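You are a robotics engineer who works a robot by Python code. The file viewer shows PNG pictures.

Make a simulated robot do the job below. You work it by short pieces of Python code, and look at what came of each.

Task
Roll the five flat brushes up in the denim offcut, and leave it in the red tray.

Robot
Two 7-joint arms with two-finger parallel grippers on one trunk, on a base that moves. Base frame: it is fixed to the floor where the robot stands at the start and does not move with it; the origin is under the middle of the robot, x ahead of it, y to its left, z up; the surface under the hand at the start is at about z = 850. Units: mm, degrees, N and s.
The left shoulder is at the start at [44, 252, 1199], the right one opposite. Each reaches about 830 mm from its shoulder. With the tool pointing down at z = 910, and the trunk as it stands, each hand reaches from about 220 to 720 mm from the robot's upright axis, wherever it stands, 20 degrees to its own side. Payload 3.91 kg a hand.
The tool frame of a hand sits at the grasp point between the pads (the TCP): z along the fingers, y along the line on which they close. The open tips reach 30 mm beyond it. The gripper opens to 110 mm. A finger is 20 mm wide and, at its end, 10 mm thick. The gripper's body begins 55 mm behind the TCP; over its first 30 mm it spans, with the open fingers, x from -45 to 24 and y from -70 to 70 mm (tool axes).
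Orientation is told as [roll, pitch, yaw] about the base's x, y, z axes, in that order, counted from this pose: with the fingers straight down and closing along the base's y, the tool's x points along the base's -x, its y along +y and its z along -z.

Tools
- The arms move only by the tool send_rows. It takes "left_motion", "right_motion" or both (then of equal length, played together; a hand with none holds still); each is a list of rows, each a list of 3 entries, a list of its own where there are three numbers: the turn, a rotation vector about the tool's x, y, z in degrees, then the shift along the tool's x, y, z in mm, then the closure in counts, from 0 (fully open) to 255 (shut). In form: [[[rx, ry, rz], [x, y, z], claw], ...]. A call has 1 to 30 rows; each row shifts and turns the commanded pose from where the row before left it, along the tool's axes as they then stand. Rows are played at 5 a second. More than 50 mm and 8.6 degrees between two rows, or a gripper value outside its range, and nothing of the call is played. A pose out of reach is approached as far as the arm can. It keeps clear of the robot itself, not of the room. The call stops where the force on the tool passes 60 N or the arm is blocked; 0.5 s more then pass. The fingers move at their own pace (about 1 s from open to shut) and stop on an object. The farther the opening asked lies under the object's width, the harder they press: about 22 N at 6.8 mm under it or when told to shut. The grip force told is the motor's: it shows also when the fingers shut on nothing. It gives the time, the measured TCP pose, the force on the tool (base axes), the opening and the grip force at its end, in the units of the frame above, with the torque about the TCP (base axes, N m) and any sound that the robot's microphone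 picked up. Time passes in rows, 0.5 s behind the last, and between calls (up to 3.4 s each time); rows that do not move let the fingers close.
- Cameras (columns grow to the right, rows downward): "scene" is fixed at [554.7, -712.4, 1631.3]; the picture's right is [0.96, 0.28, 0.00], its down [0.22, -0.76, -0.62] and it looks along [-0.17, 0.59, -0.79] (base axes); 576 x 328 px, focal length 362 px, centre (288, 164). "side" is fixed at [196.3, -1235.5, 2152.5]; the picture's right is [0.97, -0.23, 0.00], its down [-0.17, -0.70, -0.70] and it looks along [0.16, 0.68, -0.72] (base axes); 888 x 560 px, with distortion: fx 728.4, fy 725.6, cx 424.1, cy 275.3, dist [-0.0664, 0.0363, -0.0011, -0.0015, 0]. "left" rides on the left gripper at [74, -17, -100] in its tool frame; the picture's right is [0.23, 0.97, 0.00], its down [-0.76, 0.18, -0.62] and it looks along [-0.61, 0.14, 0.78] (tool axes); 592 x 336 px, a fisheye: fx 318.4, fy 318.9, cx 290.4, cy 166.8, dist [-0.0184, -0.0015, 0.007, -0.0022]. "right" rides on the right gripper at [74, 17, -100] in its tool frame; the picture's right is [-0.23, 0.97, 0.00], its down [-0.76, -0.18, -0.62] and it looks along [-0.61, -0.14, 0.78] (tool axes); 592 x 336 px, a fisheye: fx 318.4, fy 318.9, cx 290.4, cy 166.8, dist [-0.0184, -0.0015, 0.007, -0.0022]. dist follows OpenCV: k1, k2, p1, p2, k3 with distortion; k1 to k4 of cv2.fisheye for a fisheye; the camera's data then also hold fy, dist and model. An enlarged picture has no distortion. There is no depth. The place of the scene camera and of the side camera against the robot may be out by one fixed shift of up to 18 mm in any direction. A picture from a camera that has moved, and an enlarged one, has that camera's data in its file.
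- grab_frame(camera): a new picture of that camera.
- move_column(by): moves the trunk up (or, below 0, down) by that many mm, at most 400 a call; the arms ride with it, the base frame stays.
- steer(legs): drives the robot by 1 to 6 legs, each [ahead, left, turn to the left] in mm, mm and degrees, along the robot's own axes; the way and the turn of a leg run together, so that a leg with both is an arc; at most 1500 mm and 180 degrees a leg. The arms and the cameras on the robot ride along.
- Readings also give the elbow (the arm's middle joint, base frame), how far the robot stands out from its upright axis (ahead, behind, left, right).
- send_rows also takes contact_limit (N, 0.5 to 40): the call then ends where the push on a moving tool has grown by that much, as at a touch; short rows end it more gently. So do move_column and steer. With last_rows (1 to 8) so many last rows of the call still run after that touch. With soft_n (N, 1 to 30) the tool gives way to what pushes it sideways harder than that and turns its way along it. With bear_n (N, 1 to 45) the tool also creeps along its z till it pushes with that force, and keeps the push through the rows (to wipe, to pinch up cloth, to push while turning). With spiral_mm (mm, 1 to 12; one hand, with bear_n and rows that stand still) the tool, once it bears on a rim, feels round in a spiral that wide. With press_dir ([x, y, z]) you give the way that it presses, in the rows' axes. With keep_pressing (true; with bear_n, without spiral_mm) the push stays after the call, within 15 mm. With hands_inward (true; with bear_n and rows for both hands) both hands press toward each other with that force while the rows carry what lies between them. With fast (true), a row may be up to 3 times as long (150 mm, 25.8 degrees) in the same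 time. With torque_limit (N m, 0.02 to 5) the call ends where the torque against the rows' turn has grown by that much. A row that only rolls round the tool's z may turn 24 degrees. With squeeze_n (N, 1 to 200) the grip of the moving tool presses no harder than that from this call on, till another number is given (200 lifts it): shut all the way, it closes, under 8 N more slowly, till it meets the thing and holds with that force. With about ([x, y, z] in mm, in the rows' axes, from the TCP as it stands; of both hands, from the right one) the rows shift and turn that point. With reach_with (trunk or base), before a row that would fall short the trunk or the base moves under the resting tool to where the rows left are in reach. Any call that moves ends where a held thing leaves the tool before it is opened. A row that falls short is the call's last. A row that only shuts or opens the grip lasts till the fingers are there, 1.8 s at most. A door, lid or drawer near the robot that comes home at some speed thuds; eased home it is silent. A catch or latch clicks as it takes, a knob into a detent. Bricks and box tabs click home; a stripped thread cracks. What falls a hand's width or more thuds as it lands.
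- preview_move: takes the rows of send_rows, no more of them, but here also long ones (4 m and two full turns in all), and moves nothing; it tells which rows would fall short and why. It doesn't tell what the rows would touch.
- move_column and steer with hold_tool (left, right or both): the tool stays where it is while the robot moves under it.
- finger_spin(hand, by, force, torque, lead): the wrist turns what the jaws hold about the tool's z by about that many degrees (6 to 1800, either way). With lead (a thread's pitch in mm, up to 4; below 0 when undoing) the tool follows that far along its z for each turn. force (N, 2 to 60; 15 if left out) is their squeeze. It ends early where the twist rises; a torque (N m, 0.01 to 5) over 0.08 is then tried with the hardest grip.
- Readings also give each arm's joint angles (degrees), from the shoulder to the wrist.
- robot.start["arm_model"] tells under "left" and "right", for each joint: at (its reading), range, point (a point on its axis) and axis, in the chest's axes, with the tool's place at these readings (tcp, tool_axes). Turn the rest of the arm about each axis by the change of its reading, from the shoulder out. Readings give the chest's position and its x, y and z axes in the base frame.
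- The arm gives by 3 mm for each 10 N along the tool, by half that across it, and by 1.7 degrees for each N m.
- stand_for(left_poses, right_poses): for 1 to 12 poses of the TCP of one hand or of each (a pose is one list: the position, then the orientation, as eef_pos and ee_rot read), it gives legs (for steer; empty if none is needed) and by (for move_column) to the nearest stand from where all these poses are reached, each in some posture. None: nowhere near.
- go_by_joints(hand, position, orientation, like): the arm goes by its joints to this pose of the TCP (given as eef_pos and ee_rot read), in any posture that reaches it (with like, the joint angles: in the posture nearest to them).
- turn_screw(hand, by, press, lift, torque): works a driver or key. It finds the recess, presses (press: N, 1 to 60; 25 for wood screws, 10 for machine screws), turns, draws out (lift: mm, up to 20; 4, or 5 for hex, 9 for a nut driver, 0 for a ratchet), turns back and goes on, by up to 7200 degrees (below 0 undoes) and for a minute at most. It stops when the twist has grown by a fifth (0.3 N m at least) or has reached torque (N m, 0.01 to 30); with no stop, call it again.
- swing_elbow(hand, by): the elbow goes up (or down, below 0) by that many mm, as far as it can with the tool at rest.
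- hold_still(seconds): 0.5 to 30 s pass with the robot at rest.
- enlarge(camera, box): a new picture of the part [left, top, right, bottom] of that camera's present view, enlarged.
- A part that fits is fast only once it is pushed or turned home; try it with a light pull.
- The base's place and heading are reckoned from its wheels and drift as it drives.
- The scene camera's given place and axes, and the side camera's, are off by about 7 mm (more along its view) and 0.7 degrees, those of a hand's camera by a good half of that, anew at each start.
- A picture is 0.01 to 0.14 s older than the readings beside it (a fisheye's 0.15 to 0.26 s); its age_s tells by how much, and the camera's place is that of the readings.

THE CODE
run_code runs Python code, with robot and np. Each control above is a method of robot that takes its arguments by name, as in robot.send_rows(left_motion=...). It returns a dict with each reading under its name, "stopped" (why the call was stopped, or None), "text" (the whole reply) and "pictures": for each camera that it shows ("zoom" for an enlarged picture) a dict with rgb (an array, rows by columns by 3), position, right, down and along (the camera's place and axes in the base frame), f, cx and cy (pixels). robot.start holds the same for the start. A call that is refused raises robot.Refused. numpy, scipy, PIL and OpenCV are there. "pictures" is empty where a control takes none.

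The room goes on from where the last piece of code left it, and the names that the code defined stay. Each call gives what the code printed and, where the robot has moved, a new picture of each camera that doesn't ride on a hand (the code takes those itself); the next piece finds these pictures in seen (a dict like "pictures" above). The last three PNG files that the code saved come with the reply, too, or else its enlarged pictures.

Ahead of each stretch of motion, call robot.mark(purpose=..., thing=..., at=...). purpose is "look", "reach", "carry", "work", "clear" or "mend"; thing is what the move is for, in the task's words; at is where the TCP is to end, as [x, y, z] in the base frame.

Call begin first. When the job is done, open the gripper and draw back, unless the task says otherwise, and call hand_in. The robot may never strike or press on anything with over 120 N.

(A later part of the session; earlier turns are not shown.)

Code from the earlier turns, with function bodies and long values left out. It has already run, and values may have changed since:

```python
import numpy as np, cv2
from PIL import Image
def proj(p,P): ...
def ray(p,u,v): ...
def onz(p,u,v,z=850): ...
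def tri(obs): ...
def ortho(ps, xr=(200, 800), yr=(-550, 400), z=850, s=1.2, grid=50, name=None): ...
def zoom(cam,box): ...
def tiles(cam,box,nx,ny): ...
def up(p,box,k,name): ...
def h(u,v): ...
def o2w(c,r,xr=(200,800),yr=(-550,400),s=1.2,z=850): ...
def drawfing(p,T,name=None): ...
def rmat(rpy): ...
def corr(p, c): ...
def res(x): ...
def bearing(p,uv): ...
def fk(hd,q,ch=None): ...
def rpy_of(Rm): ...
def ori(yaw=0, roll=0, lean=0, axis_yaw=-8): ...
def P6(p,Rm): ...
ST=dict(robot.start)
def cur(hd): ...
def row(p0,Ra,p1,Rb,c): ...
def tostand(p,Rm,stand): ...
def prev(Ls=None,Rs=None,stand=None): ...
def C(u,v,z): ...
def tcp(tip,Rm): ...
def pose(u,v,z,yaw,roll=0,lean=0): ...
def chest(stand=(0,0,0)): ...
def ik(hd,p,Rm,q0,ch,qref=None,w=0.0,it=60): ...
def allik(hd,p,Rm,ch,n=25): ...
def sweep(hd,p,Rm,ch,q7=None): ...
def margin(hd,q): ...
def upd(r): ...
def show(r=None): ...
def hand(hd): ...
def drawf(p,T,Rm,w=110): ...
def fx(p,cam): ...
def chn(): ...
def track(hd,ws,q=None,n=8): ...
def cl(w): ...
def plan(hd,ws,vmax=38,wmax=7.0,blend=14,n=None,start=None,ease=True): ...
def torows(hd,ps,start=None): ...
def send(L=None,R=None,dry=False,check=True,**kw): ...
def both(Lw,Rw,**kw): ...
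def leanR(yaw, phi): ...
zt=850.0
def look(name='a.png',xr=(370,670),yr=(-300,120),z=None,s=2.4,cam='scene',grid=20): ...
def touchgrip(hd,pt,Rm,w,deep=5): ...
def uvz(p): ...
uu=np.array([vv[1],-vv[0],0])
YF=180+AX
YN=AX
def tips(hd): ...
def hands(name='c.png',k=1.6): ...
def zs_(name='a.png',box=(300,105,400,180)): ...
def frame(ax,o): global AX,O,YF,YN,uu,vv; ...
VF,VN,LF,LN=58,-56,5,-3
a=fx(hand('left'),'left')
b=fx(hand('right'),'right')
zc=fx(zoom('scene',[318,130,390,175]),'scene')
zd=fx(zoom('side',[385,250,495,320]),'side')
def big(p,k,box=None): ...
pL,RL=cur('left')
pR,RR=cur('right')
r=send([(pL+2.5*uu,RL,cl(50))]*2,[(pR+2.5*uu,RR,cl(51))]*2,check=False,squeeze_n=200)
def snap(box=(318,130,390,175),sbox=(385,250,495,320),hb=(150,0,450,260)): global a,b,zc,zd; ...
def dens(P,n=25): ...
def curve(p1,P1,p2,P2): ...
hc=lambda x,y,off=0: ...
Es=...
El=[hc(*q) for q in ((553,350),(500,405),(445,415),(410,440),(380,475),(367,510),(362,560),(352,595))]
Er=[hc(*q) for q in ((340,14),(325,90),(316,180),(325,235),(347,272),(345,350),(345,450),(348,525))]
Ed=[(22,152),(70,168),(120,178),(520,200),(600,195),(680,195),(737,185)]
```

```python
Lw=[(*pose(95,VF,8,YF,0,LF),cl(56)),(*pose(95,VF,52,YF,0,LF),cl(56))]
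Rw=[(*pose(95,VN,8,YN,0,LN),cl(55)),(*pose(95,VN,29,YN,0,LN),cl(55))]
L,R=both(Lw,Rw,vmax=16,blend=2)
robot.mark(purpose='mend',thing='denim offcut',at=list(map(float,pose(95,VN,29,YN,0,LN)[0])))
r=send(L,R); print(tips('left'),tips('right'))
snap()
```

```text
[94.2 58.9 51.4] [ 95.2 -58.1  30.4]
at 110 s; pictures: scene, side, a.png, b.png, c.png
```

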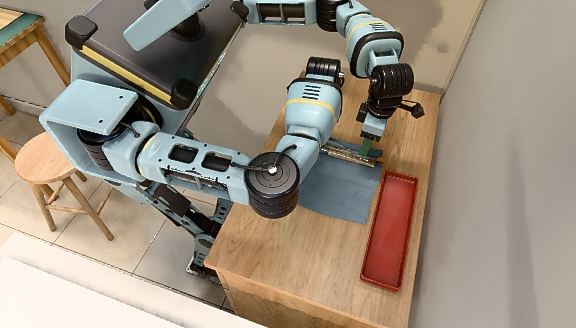

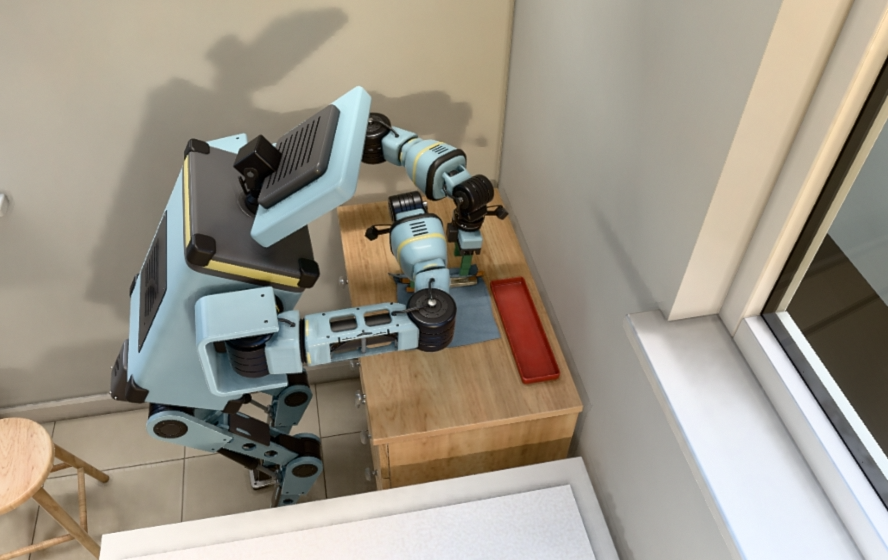

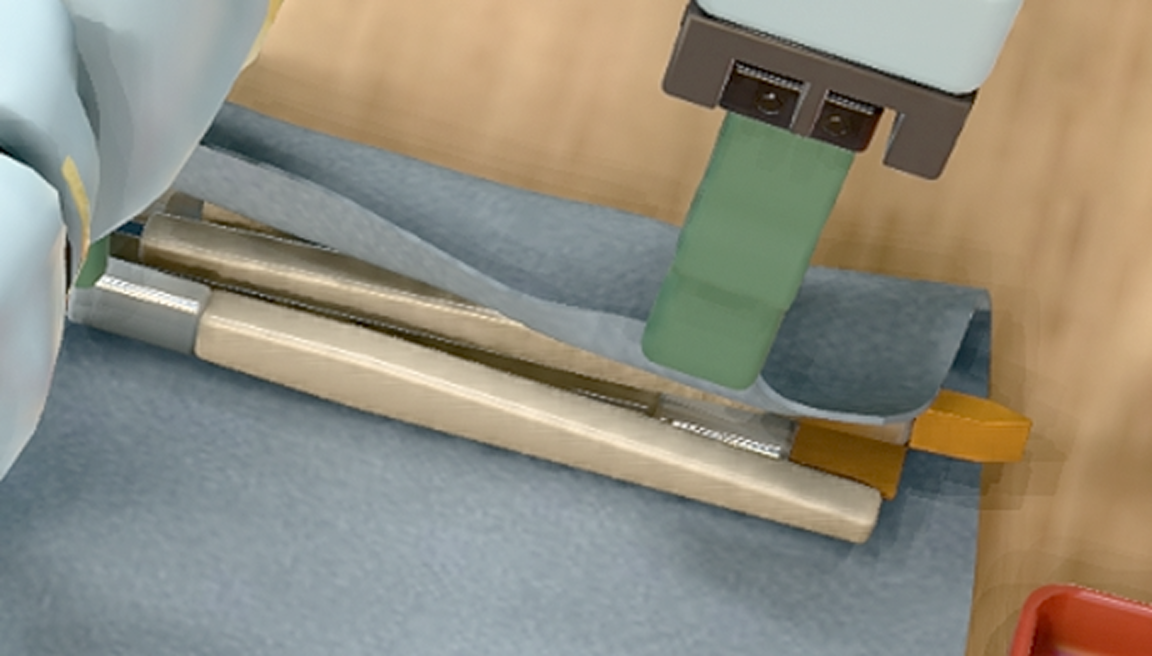

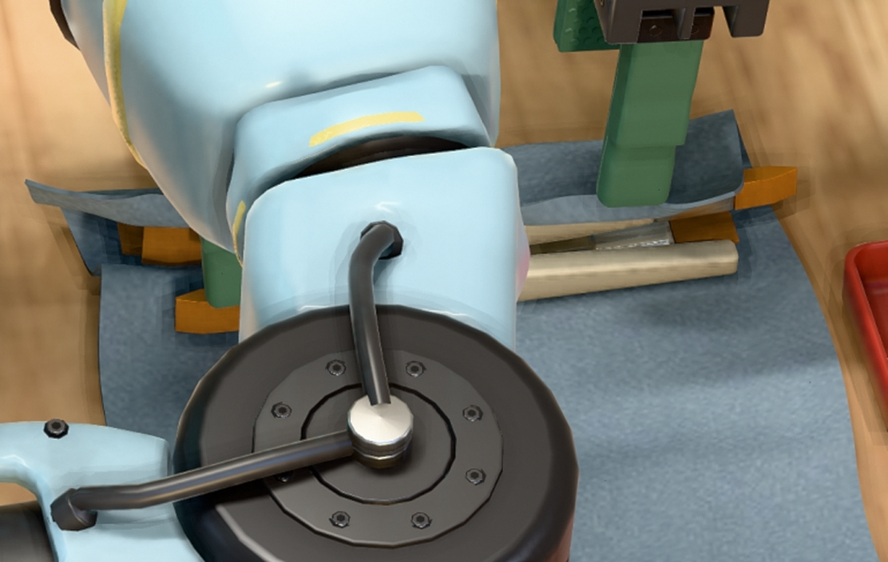

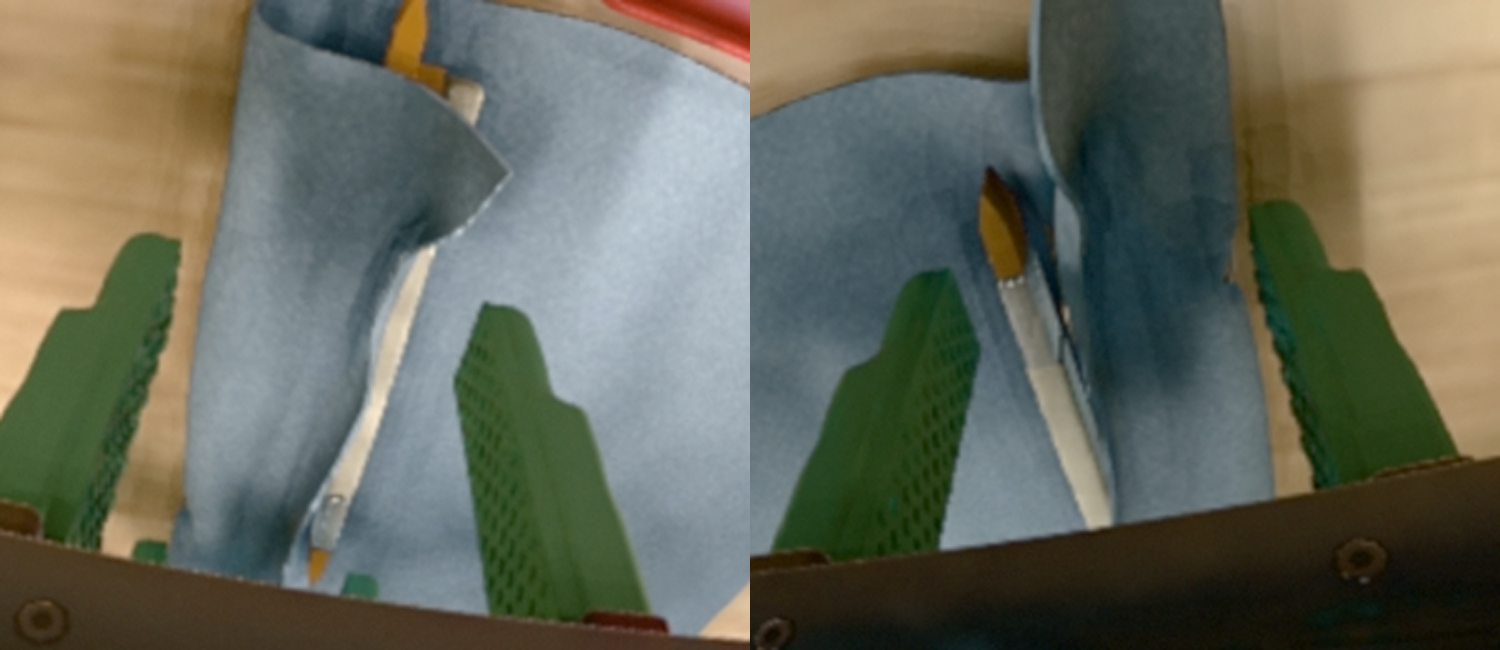

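```python
L=plan('left',[(*pose(95,112,52,YF,0,3),cl(8)),(*pose(94.5,138,40,YF,0,2),250),(*pose(94.5,138,9,YF,0,2),250)],vmax=26,blend=6)
send(L=L+[(*pose(94.5,107,8,YF,0,8),250)],dry=True)
robot.mark(purpose='mend',thing='flat brush',at=list(map(float,pose(94.5,107,8,YF,0,8)[0])))
r=send(L=L); show(r); print(tips('left'))
snap(box=(330,130,402,175),sbox=(410,250,520,320))
```

```text
8 rows: every row is in reach
stopped: None
left pos [651.8, -84.2, 889.1] rot [0.1, -2.0, 175.9] F [0.4, 0.2, 1.1] w 10.9 g 0.0 
    q [121.4, 0.4, -95.3, 45.8, -84.1, 88.4, 41.0] elbow [422.2, 117.5, 1095.3]
right pos [455.7, -68.5, 910.3] rot [0.1, -2.8, -4.0] F [0.3, -0.1, 0.4] w 54.4 g 0.0 
    q [118.0, 7.3, -85.9, 98.8, 85.4, -94.2, 95.1] elbow [424.2, -374.4, 1078.5]
base [14.6, -109.6, 0.1] chest [71.2, -110.6, 1099.5] t 112.7
[ 96.2 136.4   9.1]
at 113 s; pictures: scene, side, a.png, b.png, c.png
```

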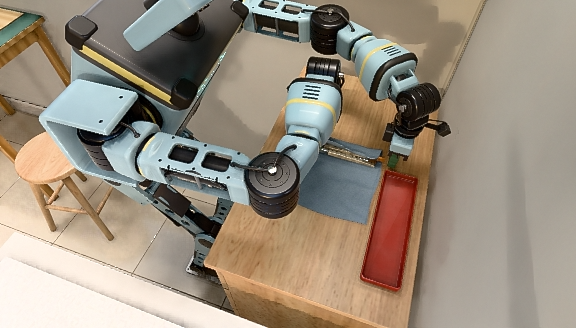

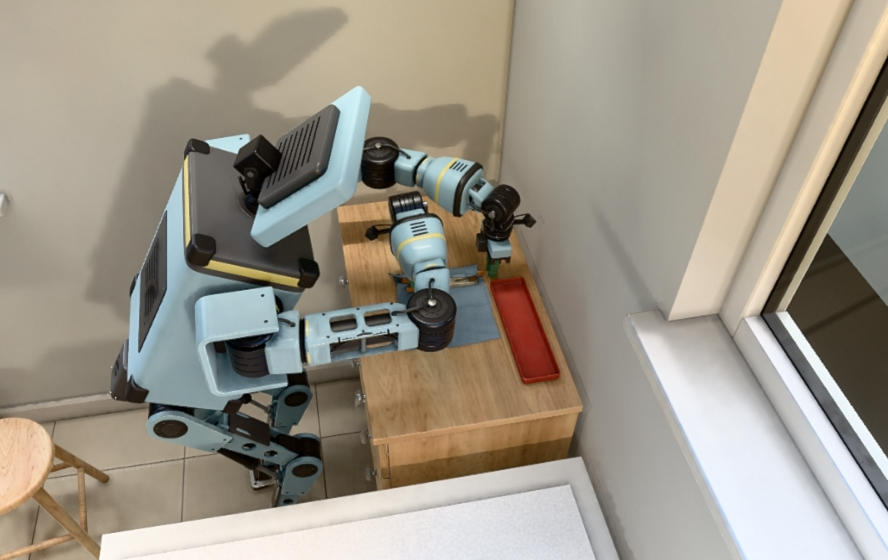

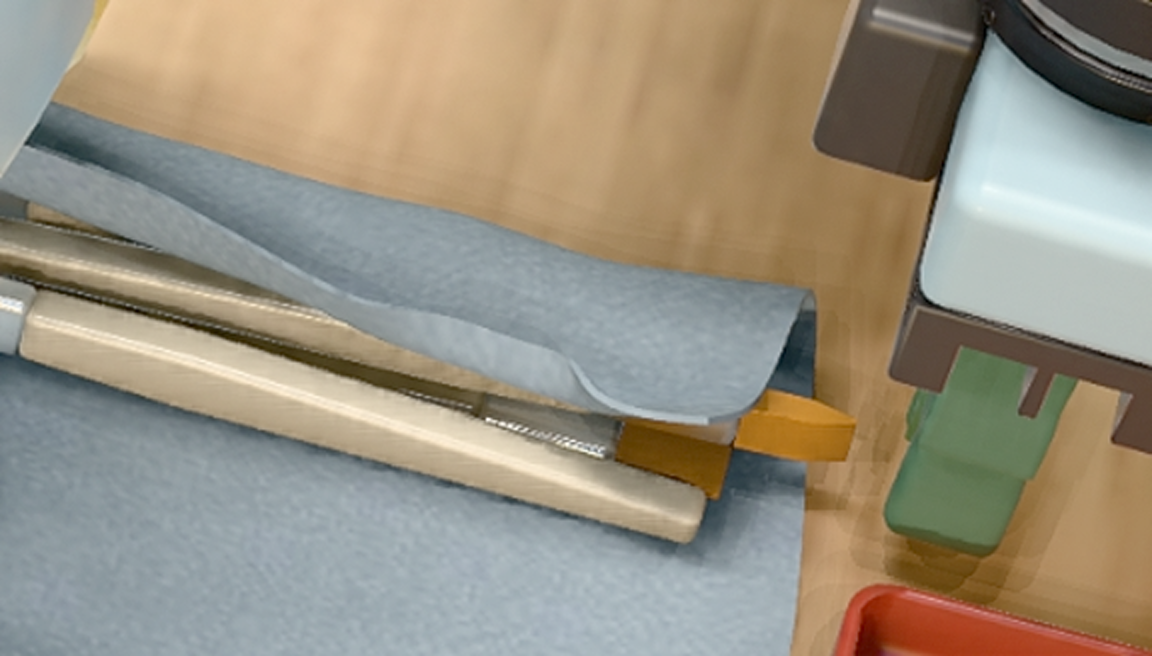

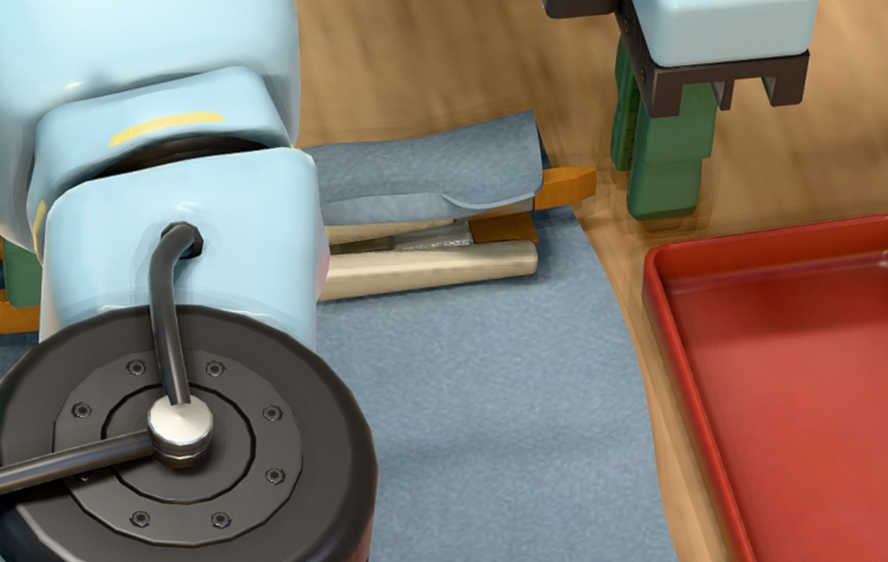

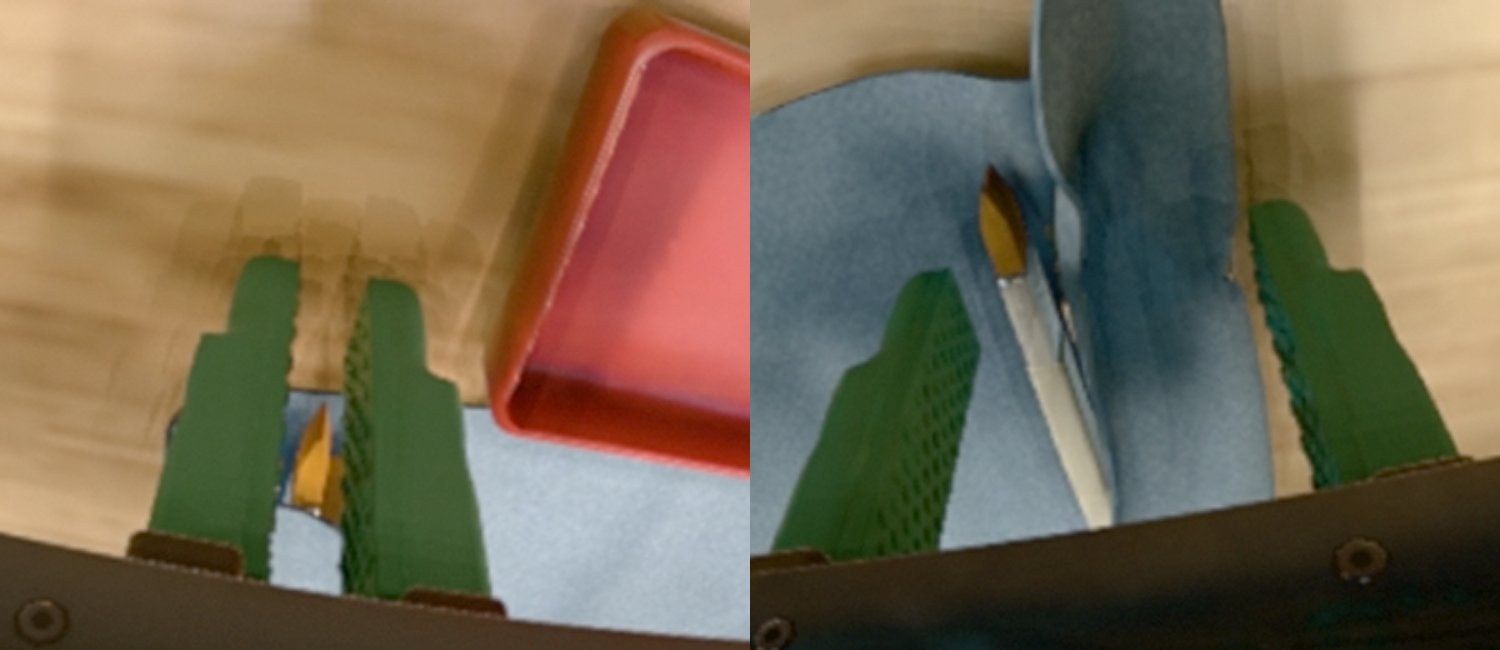

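```python
L=[(*pose(98.5,v,9,YF,0,le),255) for v,le in ((135,2.5),(133,3),(128,4),(123,5),(118,6),(113,7),(109,8),(106.5,8.5))]
r=send(L=L,contact_limit=3); show(r); print(tips('left'))
snap(box=(330,130,402,175),sbox=(385,250,505,320))
```

```text
stopped: None
left pos [627.6, -83.1, 889.1] rot [0.2, -8.2, 175.6] F [-0.3, -1.1, 0.2] w 0.0 g 17.2 
    q [120.9, 1.4, -94.3, 48.3, -81.0, 93.1, 42.4] elbow [421.0, 118.6, 1090.1]
right pos [455.8, -68.6, 910.3] rot [0.2, -2.8, -4.0] F [0.0, 0.1, -0.3] w 54.4 g 0.1 
    q [118.0, 7.3, -85.9, 98.8, 85.4, -94.2, 95.1] elbow [424.2, -374.4, 1078.5]
base [14.6, -109.6, 0.1] chest [71.2, -110.7, 1099.5] t 114.9
[ 97.  108.9   9.4]
at 115 s; pictures: scene, side, a.png, b.png, c.png
```

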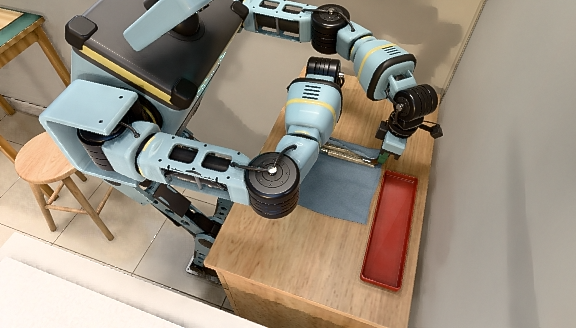

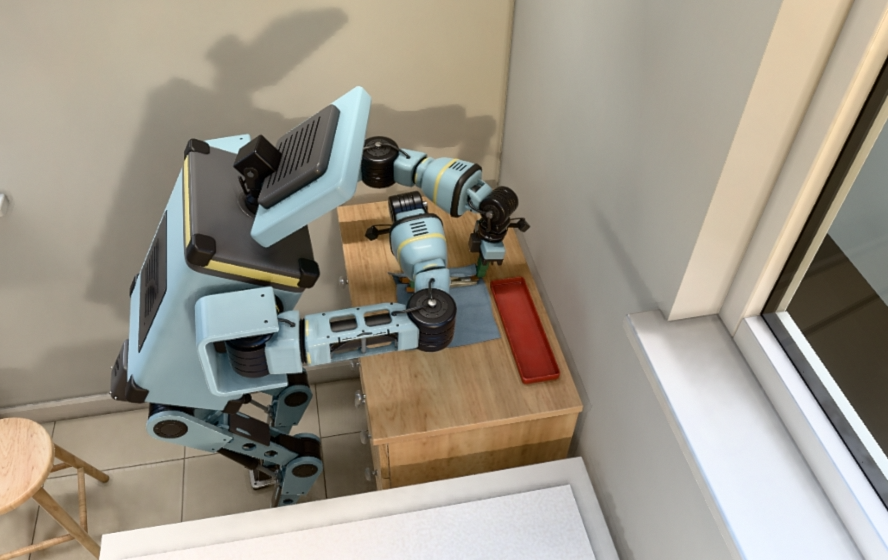

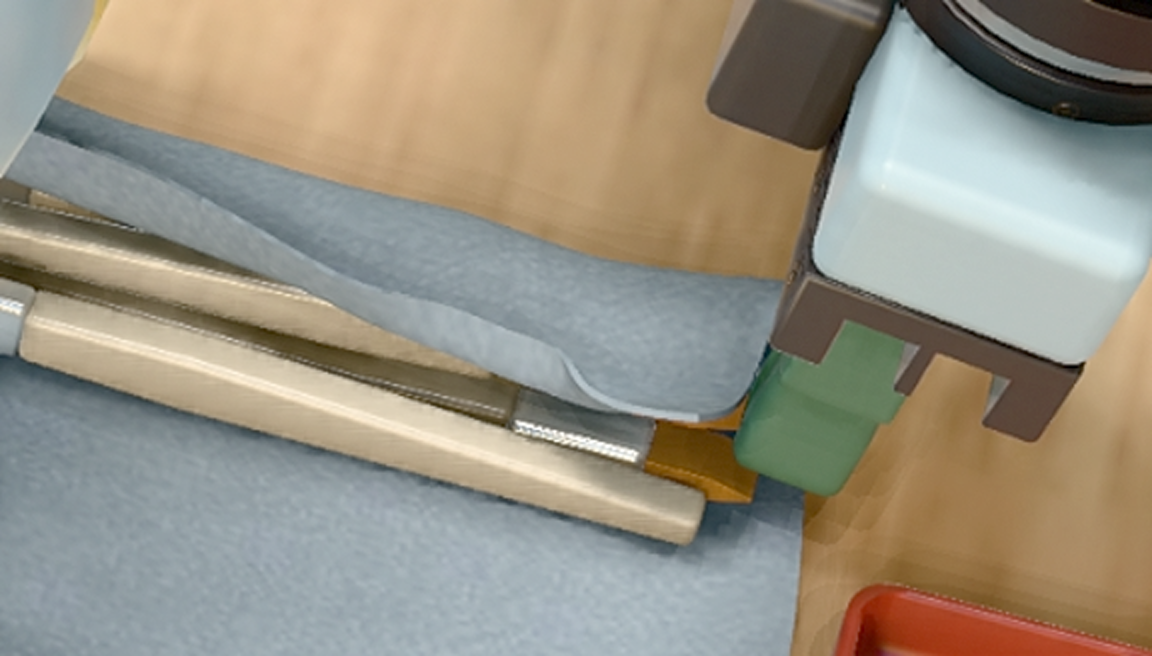

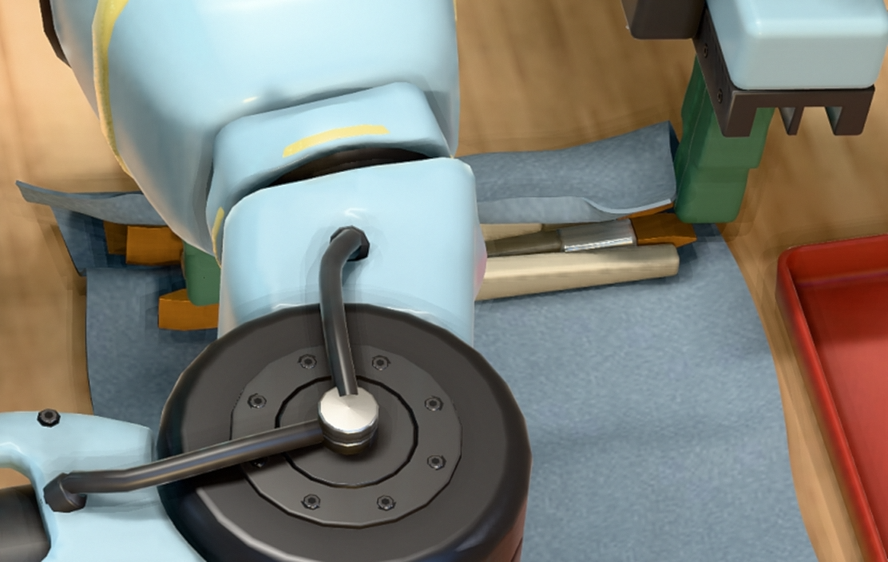

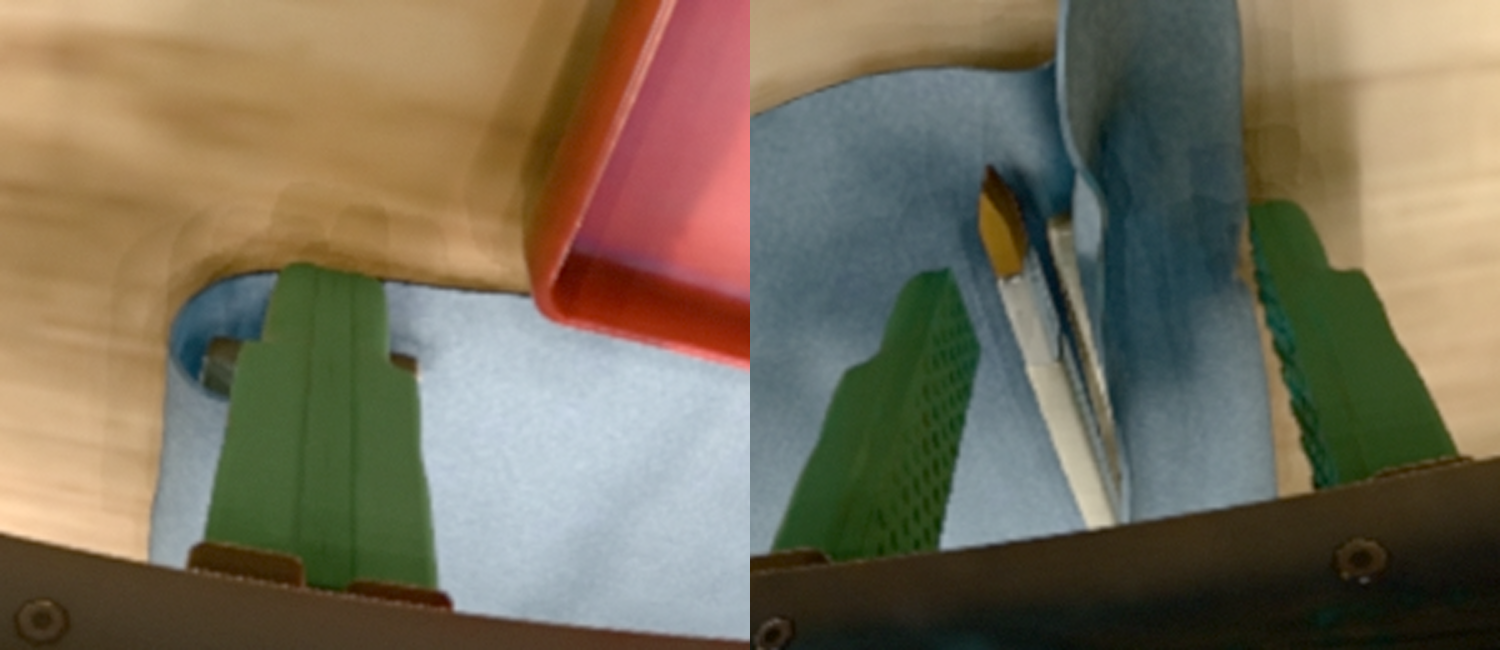

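```python
look('a.png',xr=(370,660),yr=(-320,0),s=2.8,z=zt+1)
def tostand(p,Rm,stand):
    bx,by,_=ST['robot x, y, heading']
    return np.array(p,float)-[stand[0]-bx,stand[1]-by,0],Rm
for sy in (-150,-165,-180):
  for lf,ln in ((3,-4),(0,-8)):
    Ls=[pose(120,100,55,YF,0,5),pose(287,58,30,YF,2,lf),pose(287,58,0,YF,2,lf),pose(200,58,110,YF,0,lf),pose(119,58,150,YF,0,lf),pose(60,58,110,YF,0,lf),pose(20,58,60,YF,5,lf+4),pose(-5,58,25,YF,12,lf+4)]
    Rs=[pose(150,-56,55,YN,0,-3),pose(287,-56,30,YN,2,ln),pose(287,-56,0,YN,2,ln),pose(200,-56,110,YN,0,ln),pose(119,-56,150,YN,0,ln),pose(60,-56,110,YN,0,ln),pose(20,-56,60,YN,5,ln),pose(-5,-56,25,YN,12,ln)]
    print(sy,lf,ln,prev(Ls,Rs,(12,sy,0)))
```

```text
-150 3 -4 every row is in reach
-150 0 -8 every row is in reach
-165 3 -4 every row is in reach
-165 0 -8 every row is in reach
-180 3 -4 right hand would fall short: row 7 (row 7: the arm would meet the robot's body; short by 21.0 mm and 2.0 degrees; the last pose is in reach with the trunk moved by 50.0 mm; with reach_with the robot looks for a place from which the rows are in reach)
-180 0 -8 right hand would fall short: row 7 (row 7: the arm would meet the robot's body; short by 18.0 mm and 1.0 degrees; the last pose is in reach with the trunk moved by 100.0 mm; with reach_with the robot looks for a place from which the rows are in reach)
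at 115 s; pictures: scene, side, a.png
```

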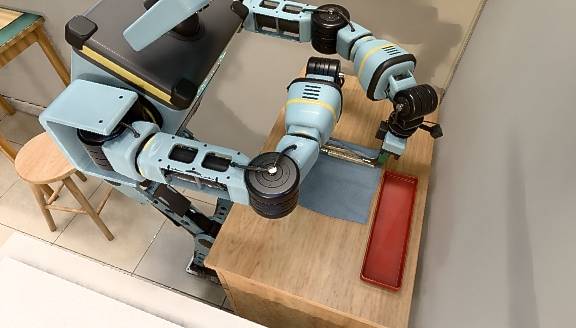

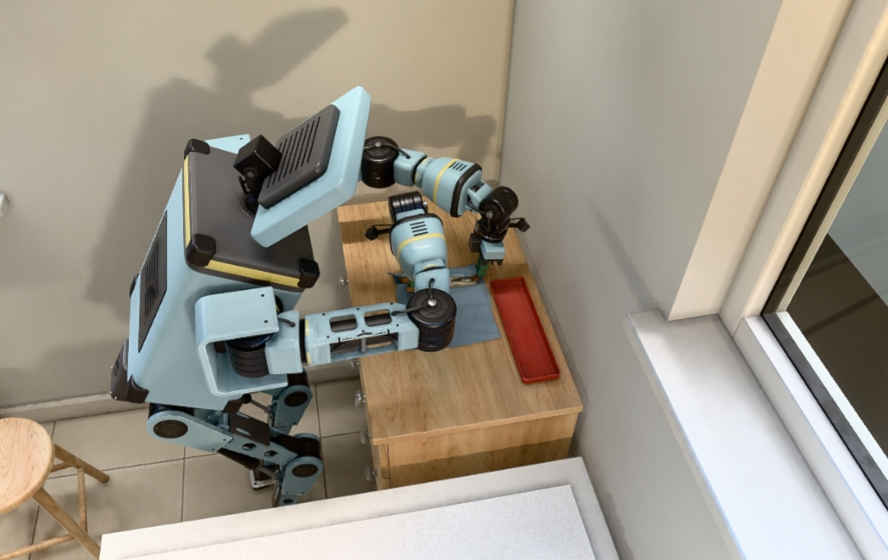

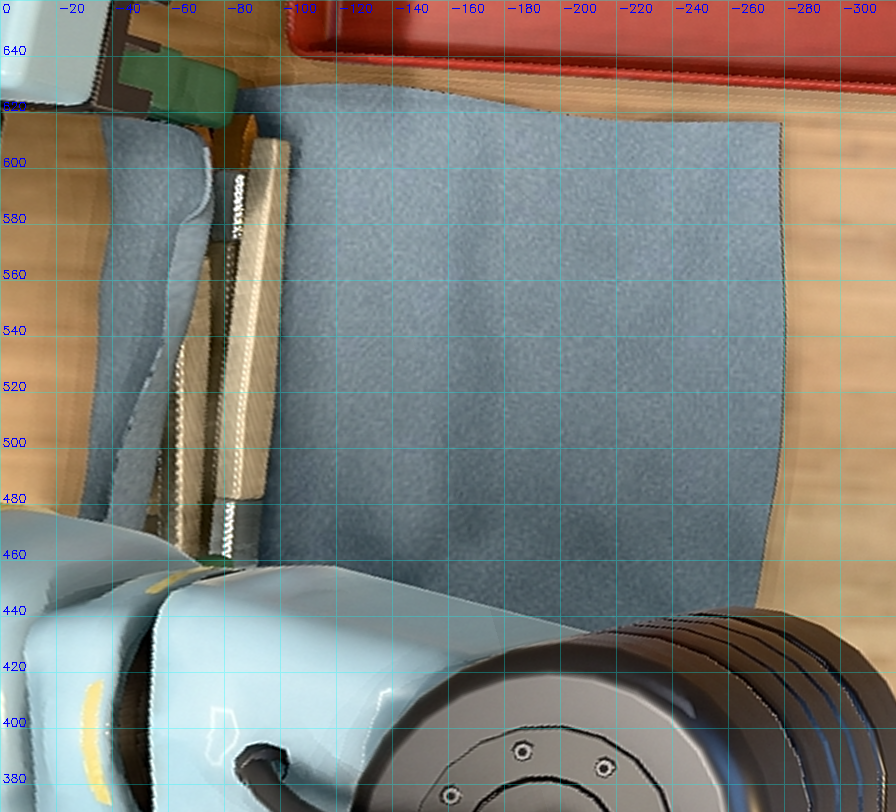

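```python
Lw=[(*pose(97,120,12,YF,0,6),255),(*pose(100,118,52,YF,0,5),cl(20)),(*pose(135,92,58,YF,0,3),cl(36))]
Rw=[(*pose(103,VN,28,YN,0,LN),cl(54)),(*pose(122,VN,25.5,YN,0,LN),cl(54)),(*pose(146,VN,25,YN,0,LN),cl(54)),(*pose(160,VN,42,YN,0,-4),cl(48))]
L=plan('left',Lw,n=11,blend=4);R=plan('right',Rw,n=11,blend=3)
robot.mark(purpose='work',thing='denim offcut',at=list(map(float,Rw[-1][0])))
r=send(L,R,contact_limit=3); show(r); print(tips('left'),tips('right'))
snap(box=(312,125,392,175),sbox=(380,245,500,320))
```

```text
stopped: None
left pos [603.5, -119.3, 937.6] rot [0.0, -3.5, 175.6] F [-0.9, -0.5, 0.3] w 35.8 g 0.0 
    q [125.6, 1.3, -92.8, 57.8, -81.5, 92.7, 52.1] elbow [420.8, 117.5, 1123.0]
right pos [452.9, -132.7, 921.8] rot [0.1, -4.2, -4.1] F [-0.4, 0.0, -0.4] w 48.4 g 0.0 
    q [118.7, 18.3, -85.0, 109.4, 85.8, -94.9, 94.9] elbow [416.7, -440.9, 1083.2]
base [14.6, -109.6, 0.1] chest [71.4, -110.6, 1102.1] t 119.6
[134.8  90.   57.7] [159.4 -55.1  41.9]
at 120 s; pictures: scene, side, a.png, b.png, c.png
```

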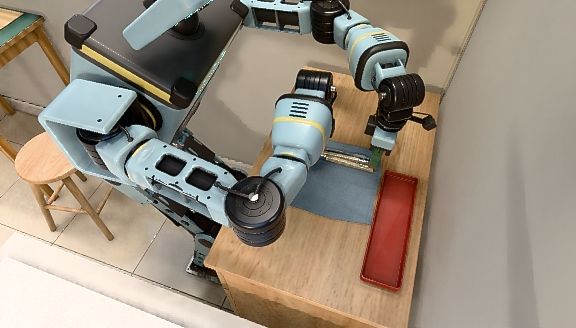

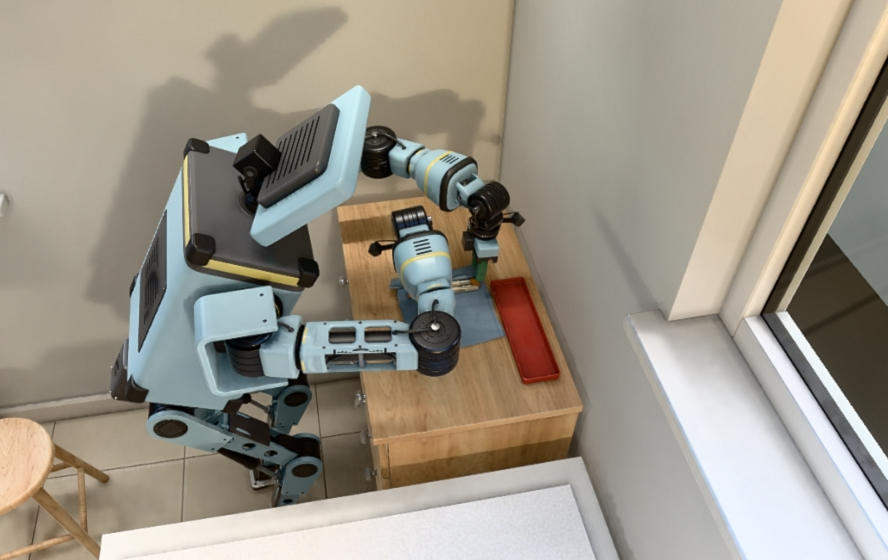

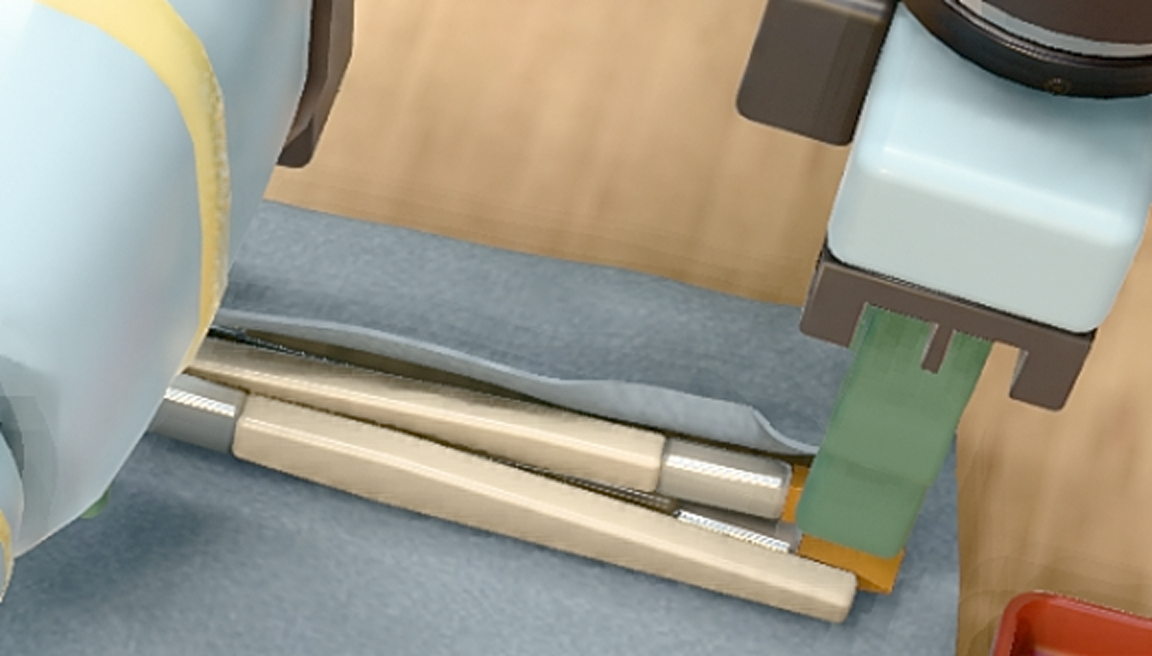

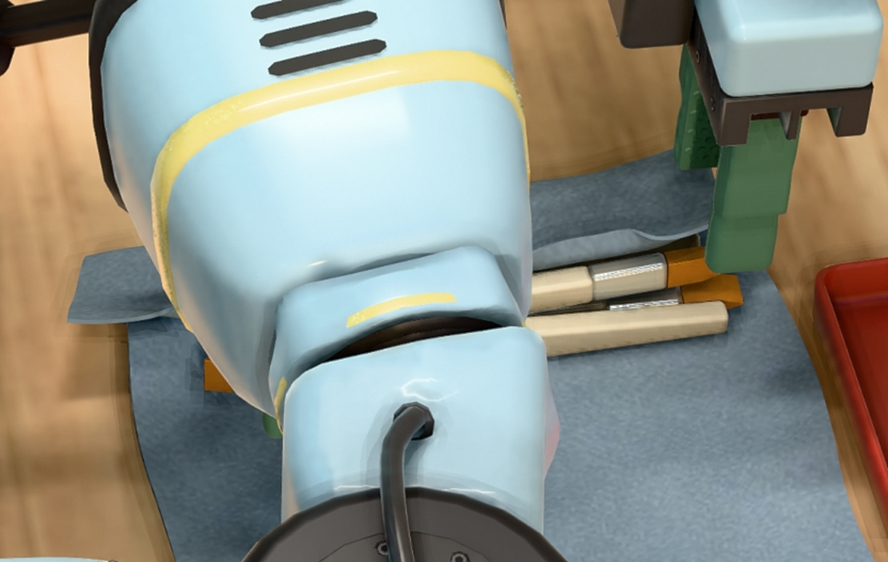

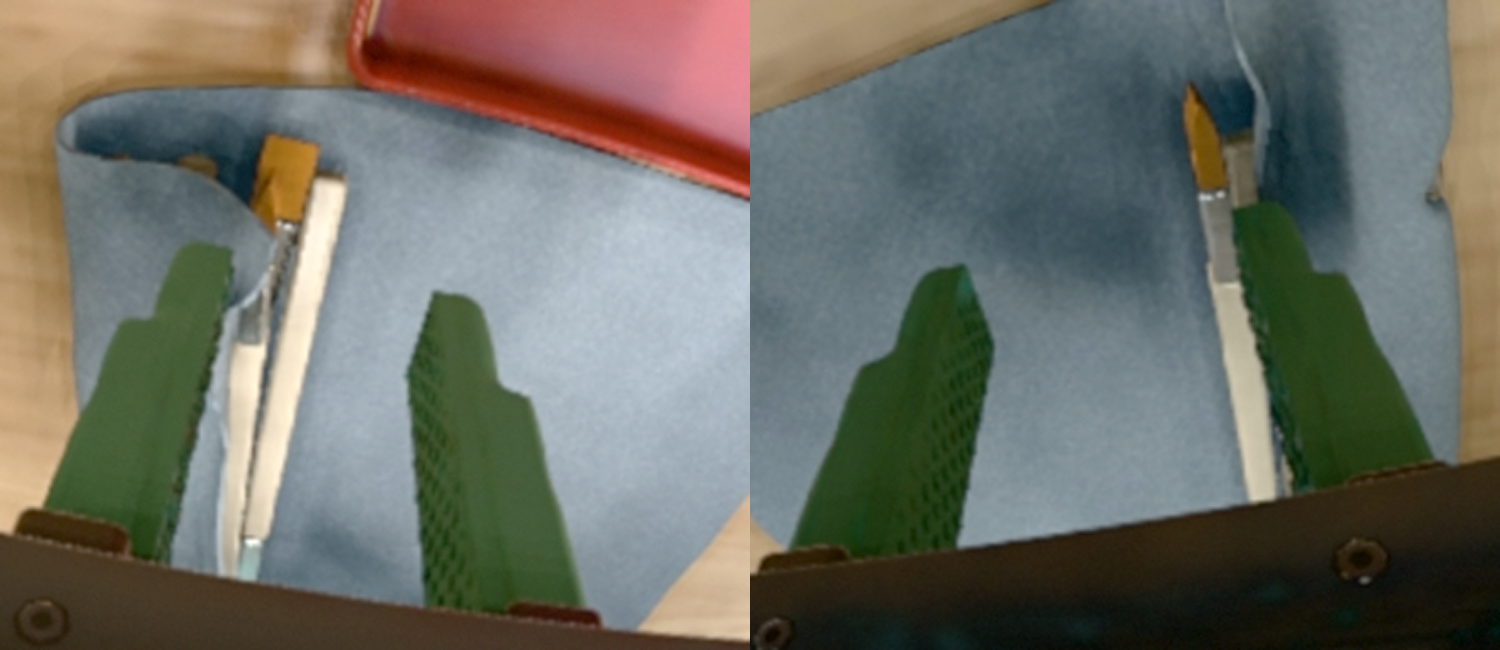

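```python
robot.mark(purpose='reach',thing='denim offcut',at=[565,-270,885])
r=upd(robot.steer(legs=[[-3,-46,0]])); show(r)
o1=look(None,xr=(370,660),yr=(-320,-10),s=2.4,z=zt+1)
a=fx(hand('left'),'left');b=fx(hand('right'),'right')
o=[ortho(q,z=zt+1,s=2.4,xr=(370,660),yr=(-320,-10),grid=20) for q in (a,b)]
Image.fromarray(o1).save('a.png');Image.fromarray(np.hstack(o)).save('b.png')
zc=fx(zoom('scene',[340,130,412,185]),'scene')
Image.fromarray(cv2.resize(drawf(zc,*cur('left'),w=ST['left_width']),None,fx=1.5,fy=1.5)).save('c.png')
```

```text
stopped: None
left pos [601.9, -163.8, 938.3] rot [-0.1, -3.4, 175.8] F [-0.3, -0.1, -0.5] w 35.8 g 0.1 
    q [125.6, 1.3, -92.8, 57.8, -81.5, 92.7, 52.1] elbow [416.1, 75.6, 1121.9]
right pos [450.8, -177.0, 922.8] rot [0.2, -4.2, -4.1] F [-0.9, -0.1, -0.4] w 48.4 g 0.0 
    q [118.7, 18.3, -85.0, 109.4, 85.8, -94.9, 94.9] elbow [412.5, -482.4, 1090.0]
base [14.8, -155.5, 0.0] chest [68.3, -155.0, 1102.7] t 121.0
at 121 s; pictures: scene, side, a.png, b.png, c.png
```

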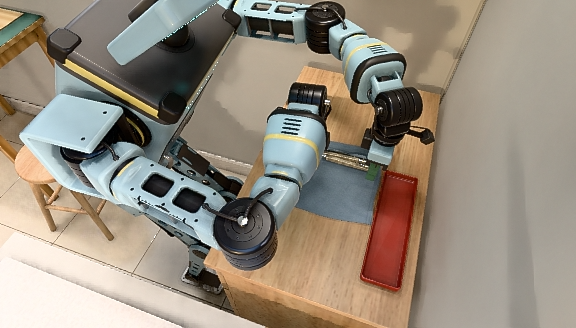

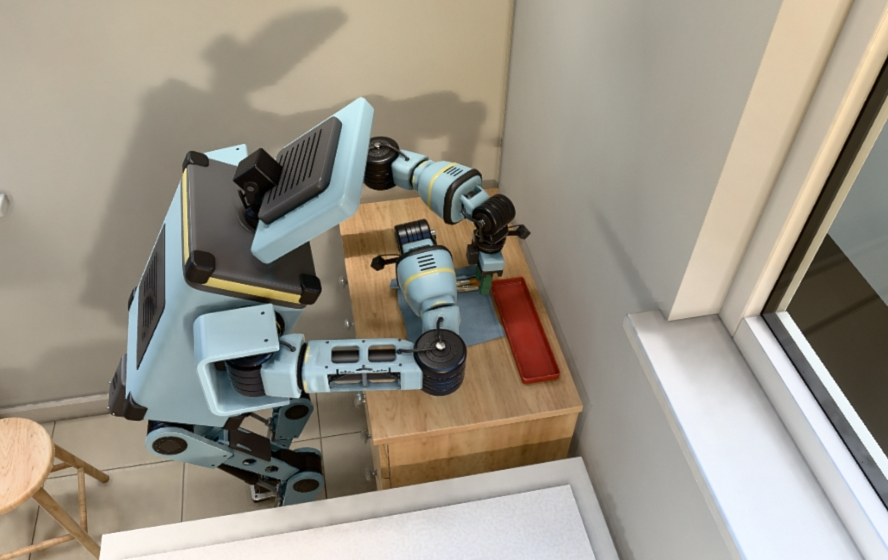

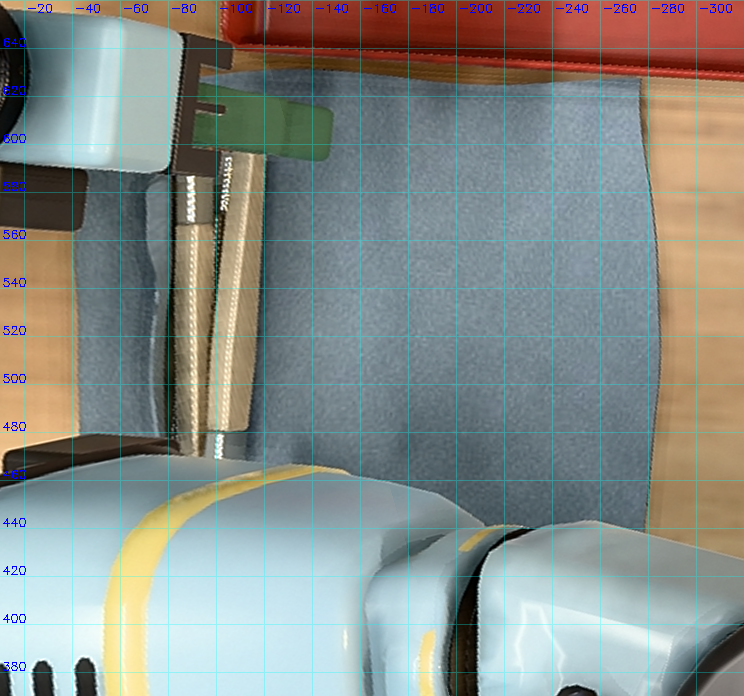

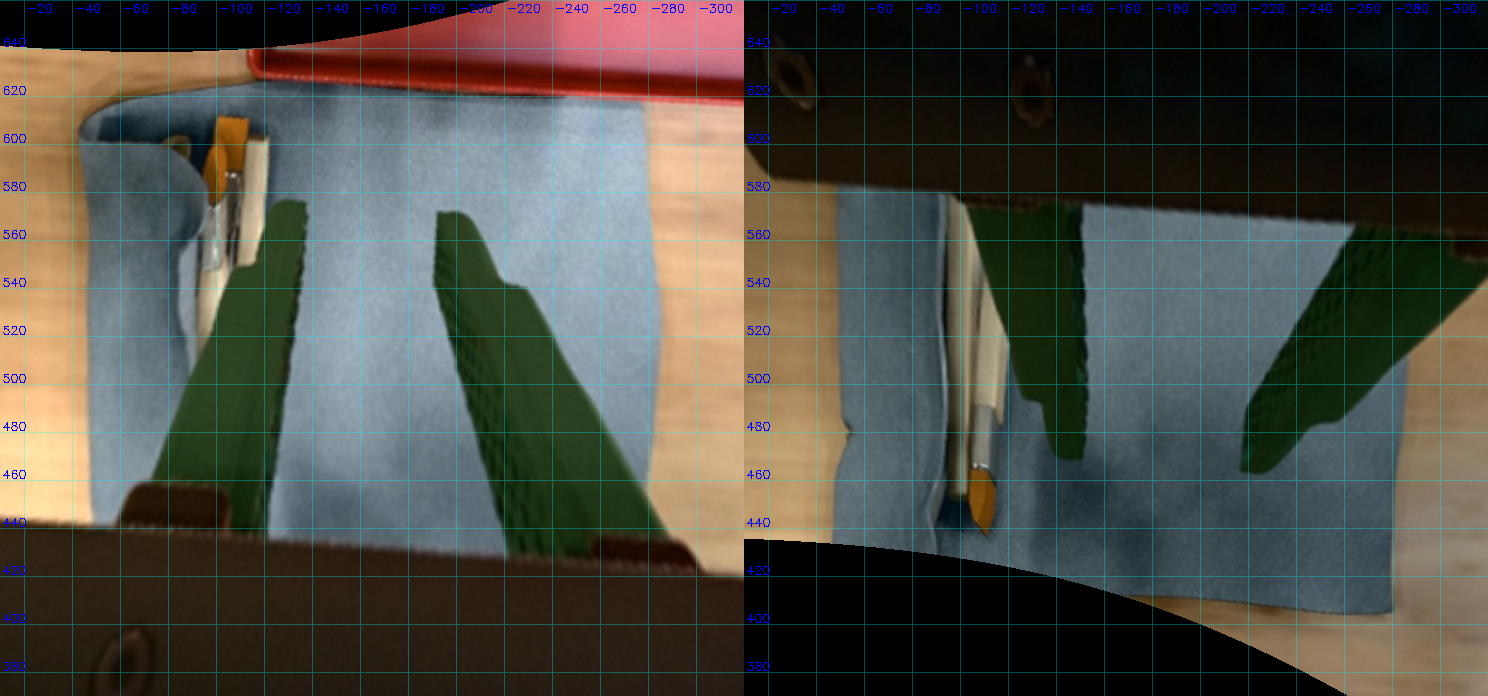

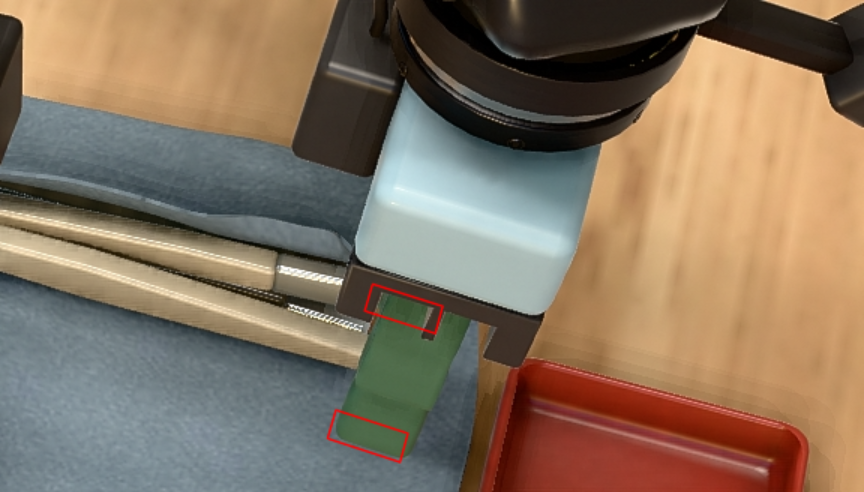

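```python
frame(-0.5,(520,22))
VF,VN,LF,LN=56,-60,3,-5
UE=303
Lw=[(*pose(270,VF+6,40,YF,2,LF),cl(34)),(*pose(UE-7,VF,22,YF,2,LF),cl(34)),(*pose(UE-7,VF,9,YF,2,LF),cl(34))]
Rw=[(*pose(275,VN,36,YN,2,LN),cl(34)),(*pose(UE-6,VN,22,YN,2,LN),cl(34)),(*pose(UE-6,VN,9,YN,2,LN),cl(34))]
L,R=both(Lw,Rw,vmax=28,blend=6)
robot.mark(purpose='reach',thing='denim offcut',at=list(map(float,pose(UE-7,VF,0,YF,2,LF)[0])))
r=send(L,R); show(r); print(tips('left'),tips('right'))
a,b=hands()
o=[ortho(q,z=zt+1,s=3,xr=(390,660),yr=(-340,-190),grid=20) for q in (a,b)]
Image.fromarray(np.hstack(o)).save('b.png')
```

```text
Traceback (most recent call last):
  File "code56", line 9, in <module>
    r=send(L,R); show(r); print(tips('left'),tips('right'))
  File "code17", line 48, in send
    if t!='every row is in reach': raise RuntimeError(t)
                                   ^^^^^^^^^^^^^^^^^^^^^
RuntimeError: left hand would fall short: row 5, 6 (row 5: the arm would meet the robot's body; short by 14.0 mm and 0.0 degrees; no clear posture reaches the last pose from here; it does with the base 0.0 mm ahead and -100.0 to the left; it does with the tool turned by [-30.0, 0.0, 2.0] degrees about the base axes; with reach_with the robot looks for a place from which the rows are in reach)
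at 121 s; pictures: scene, side
```

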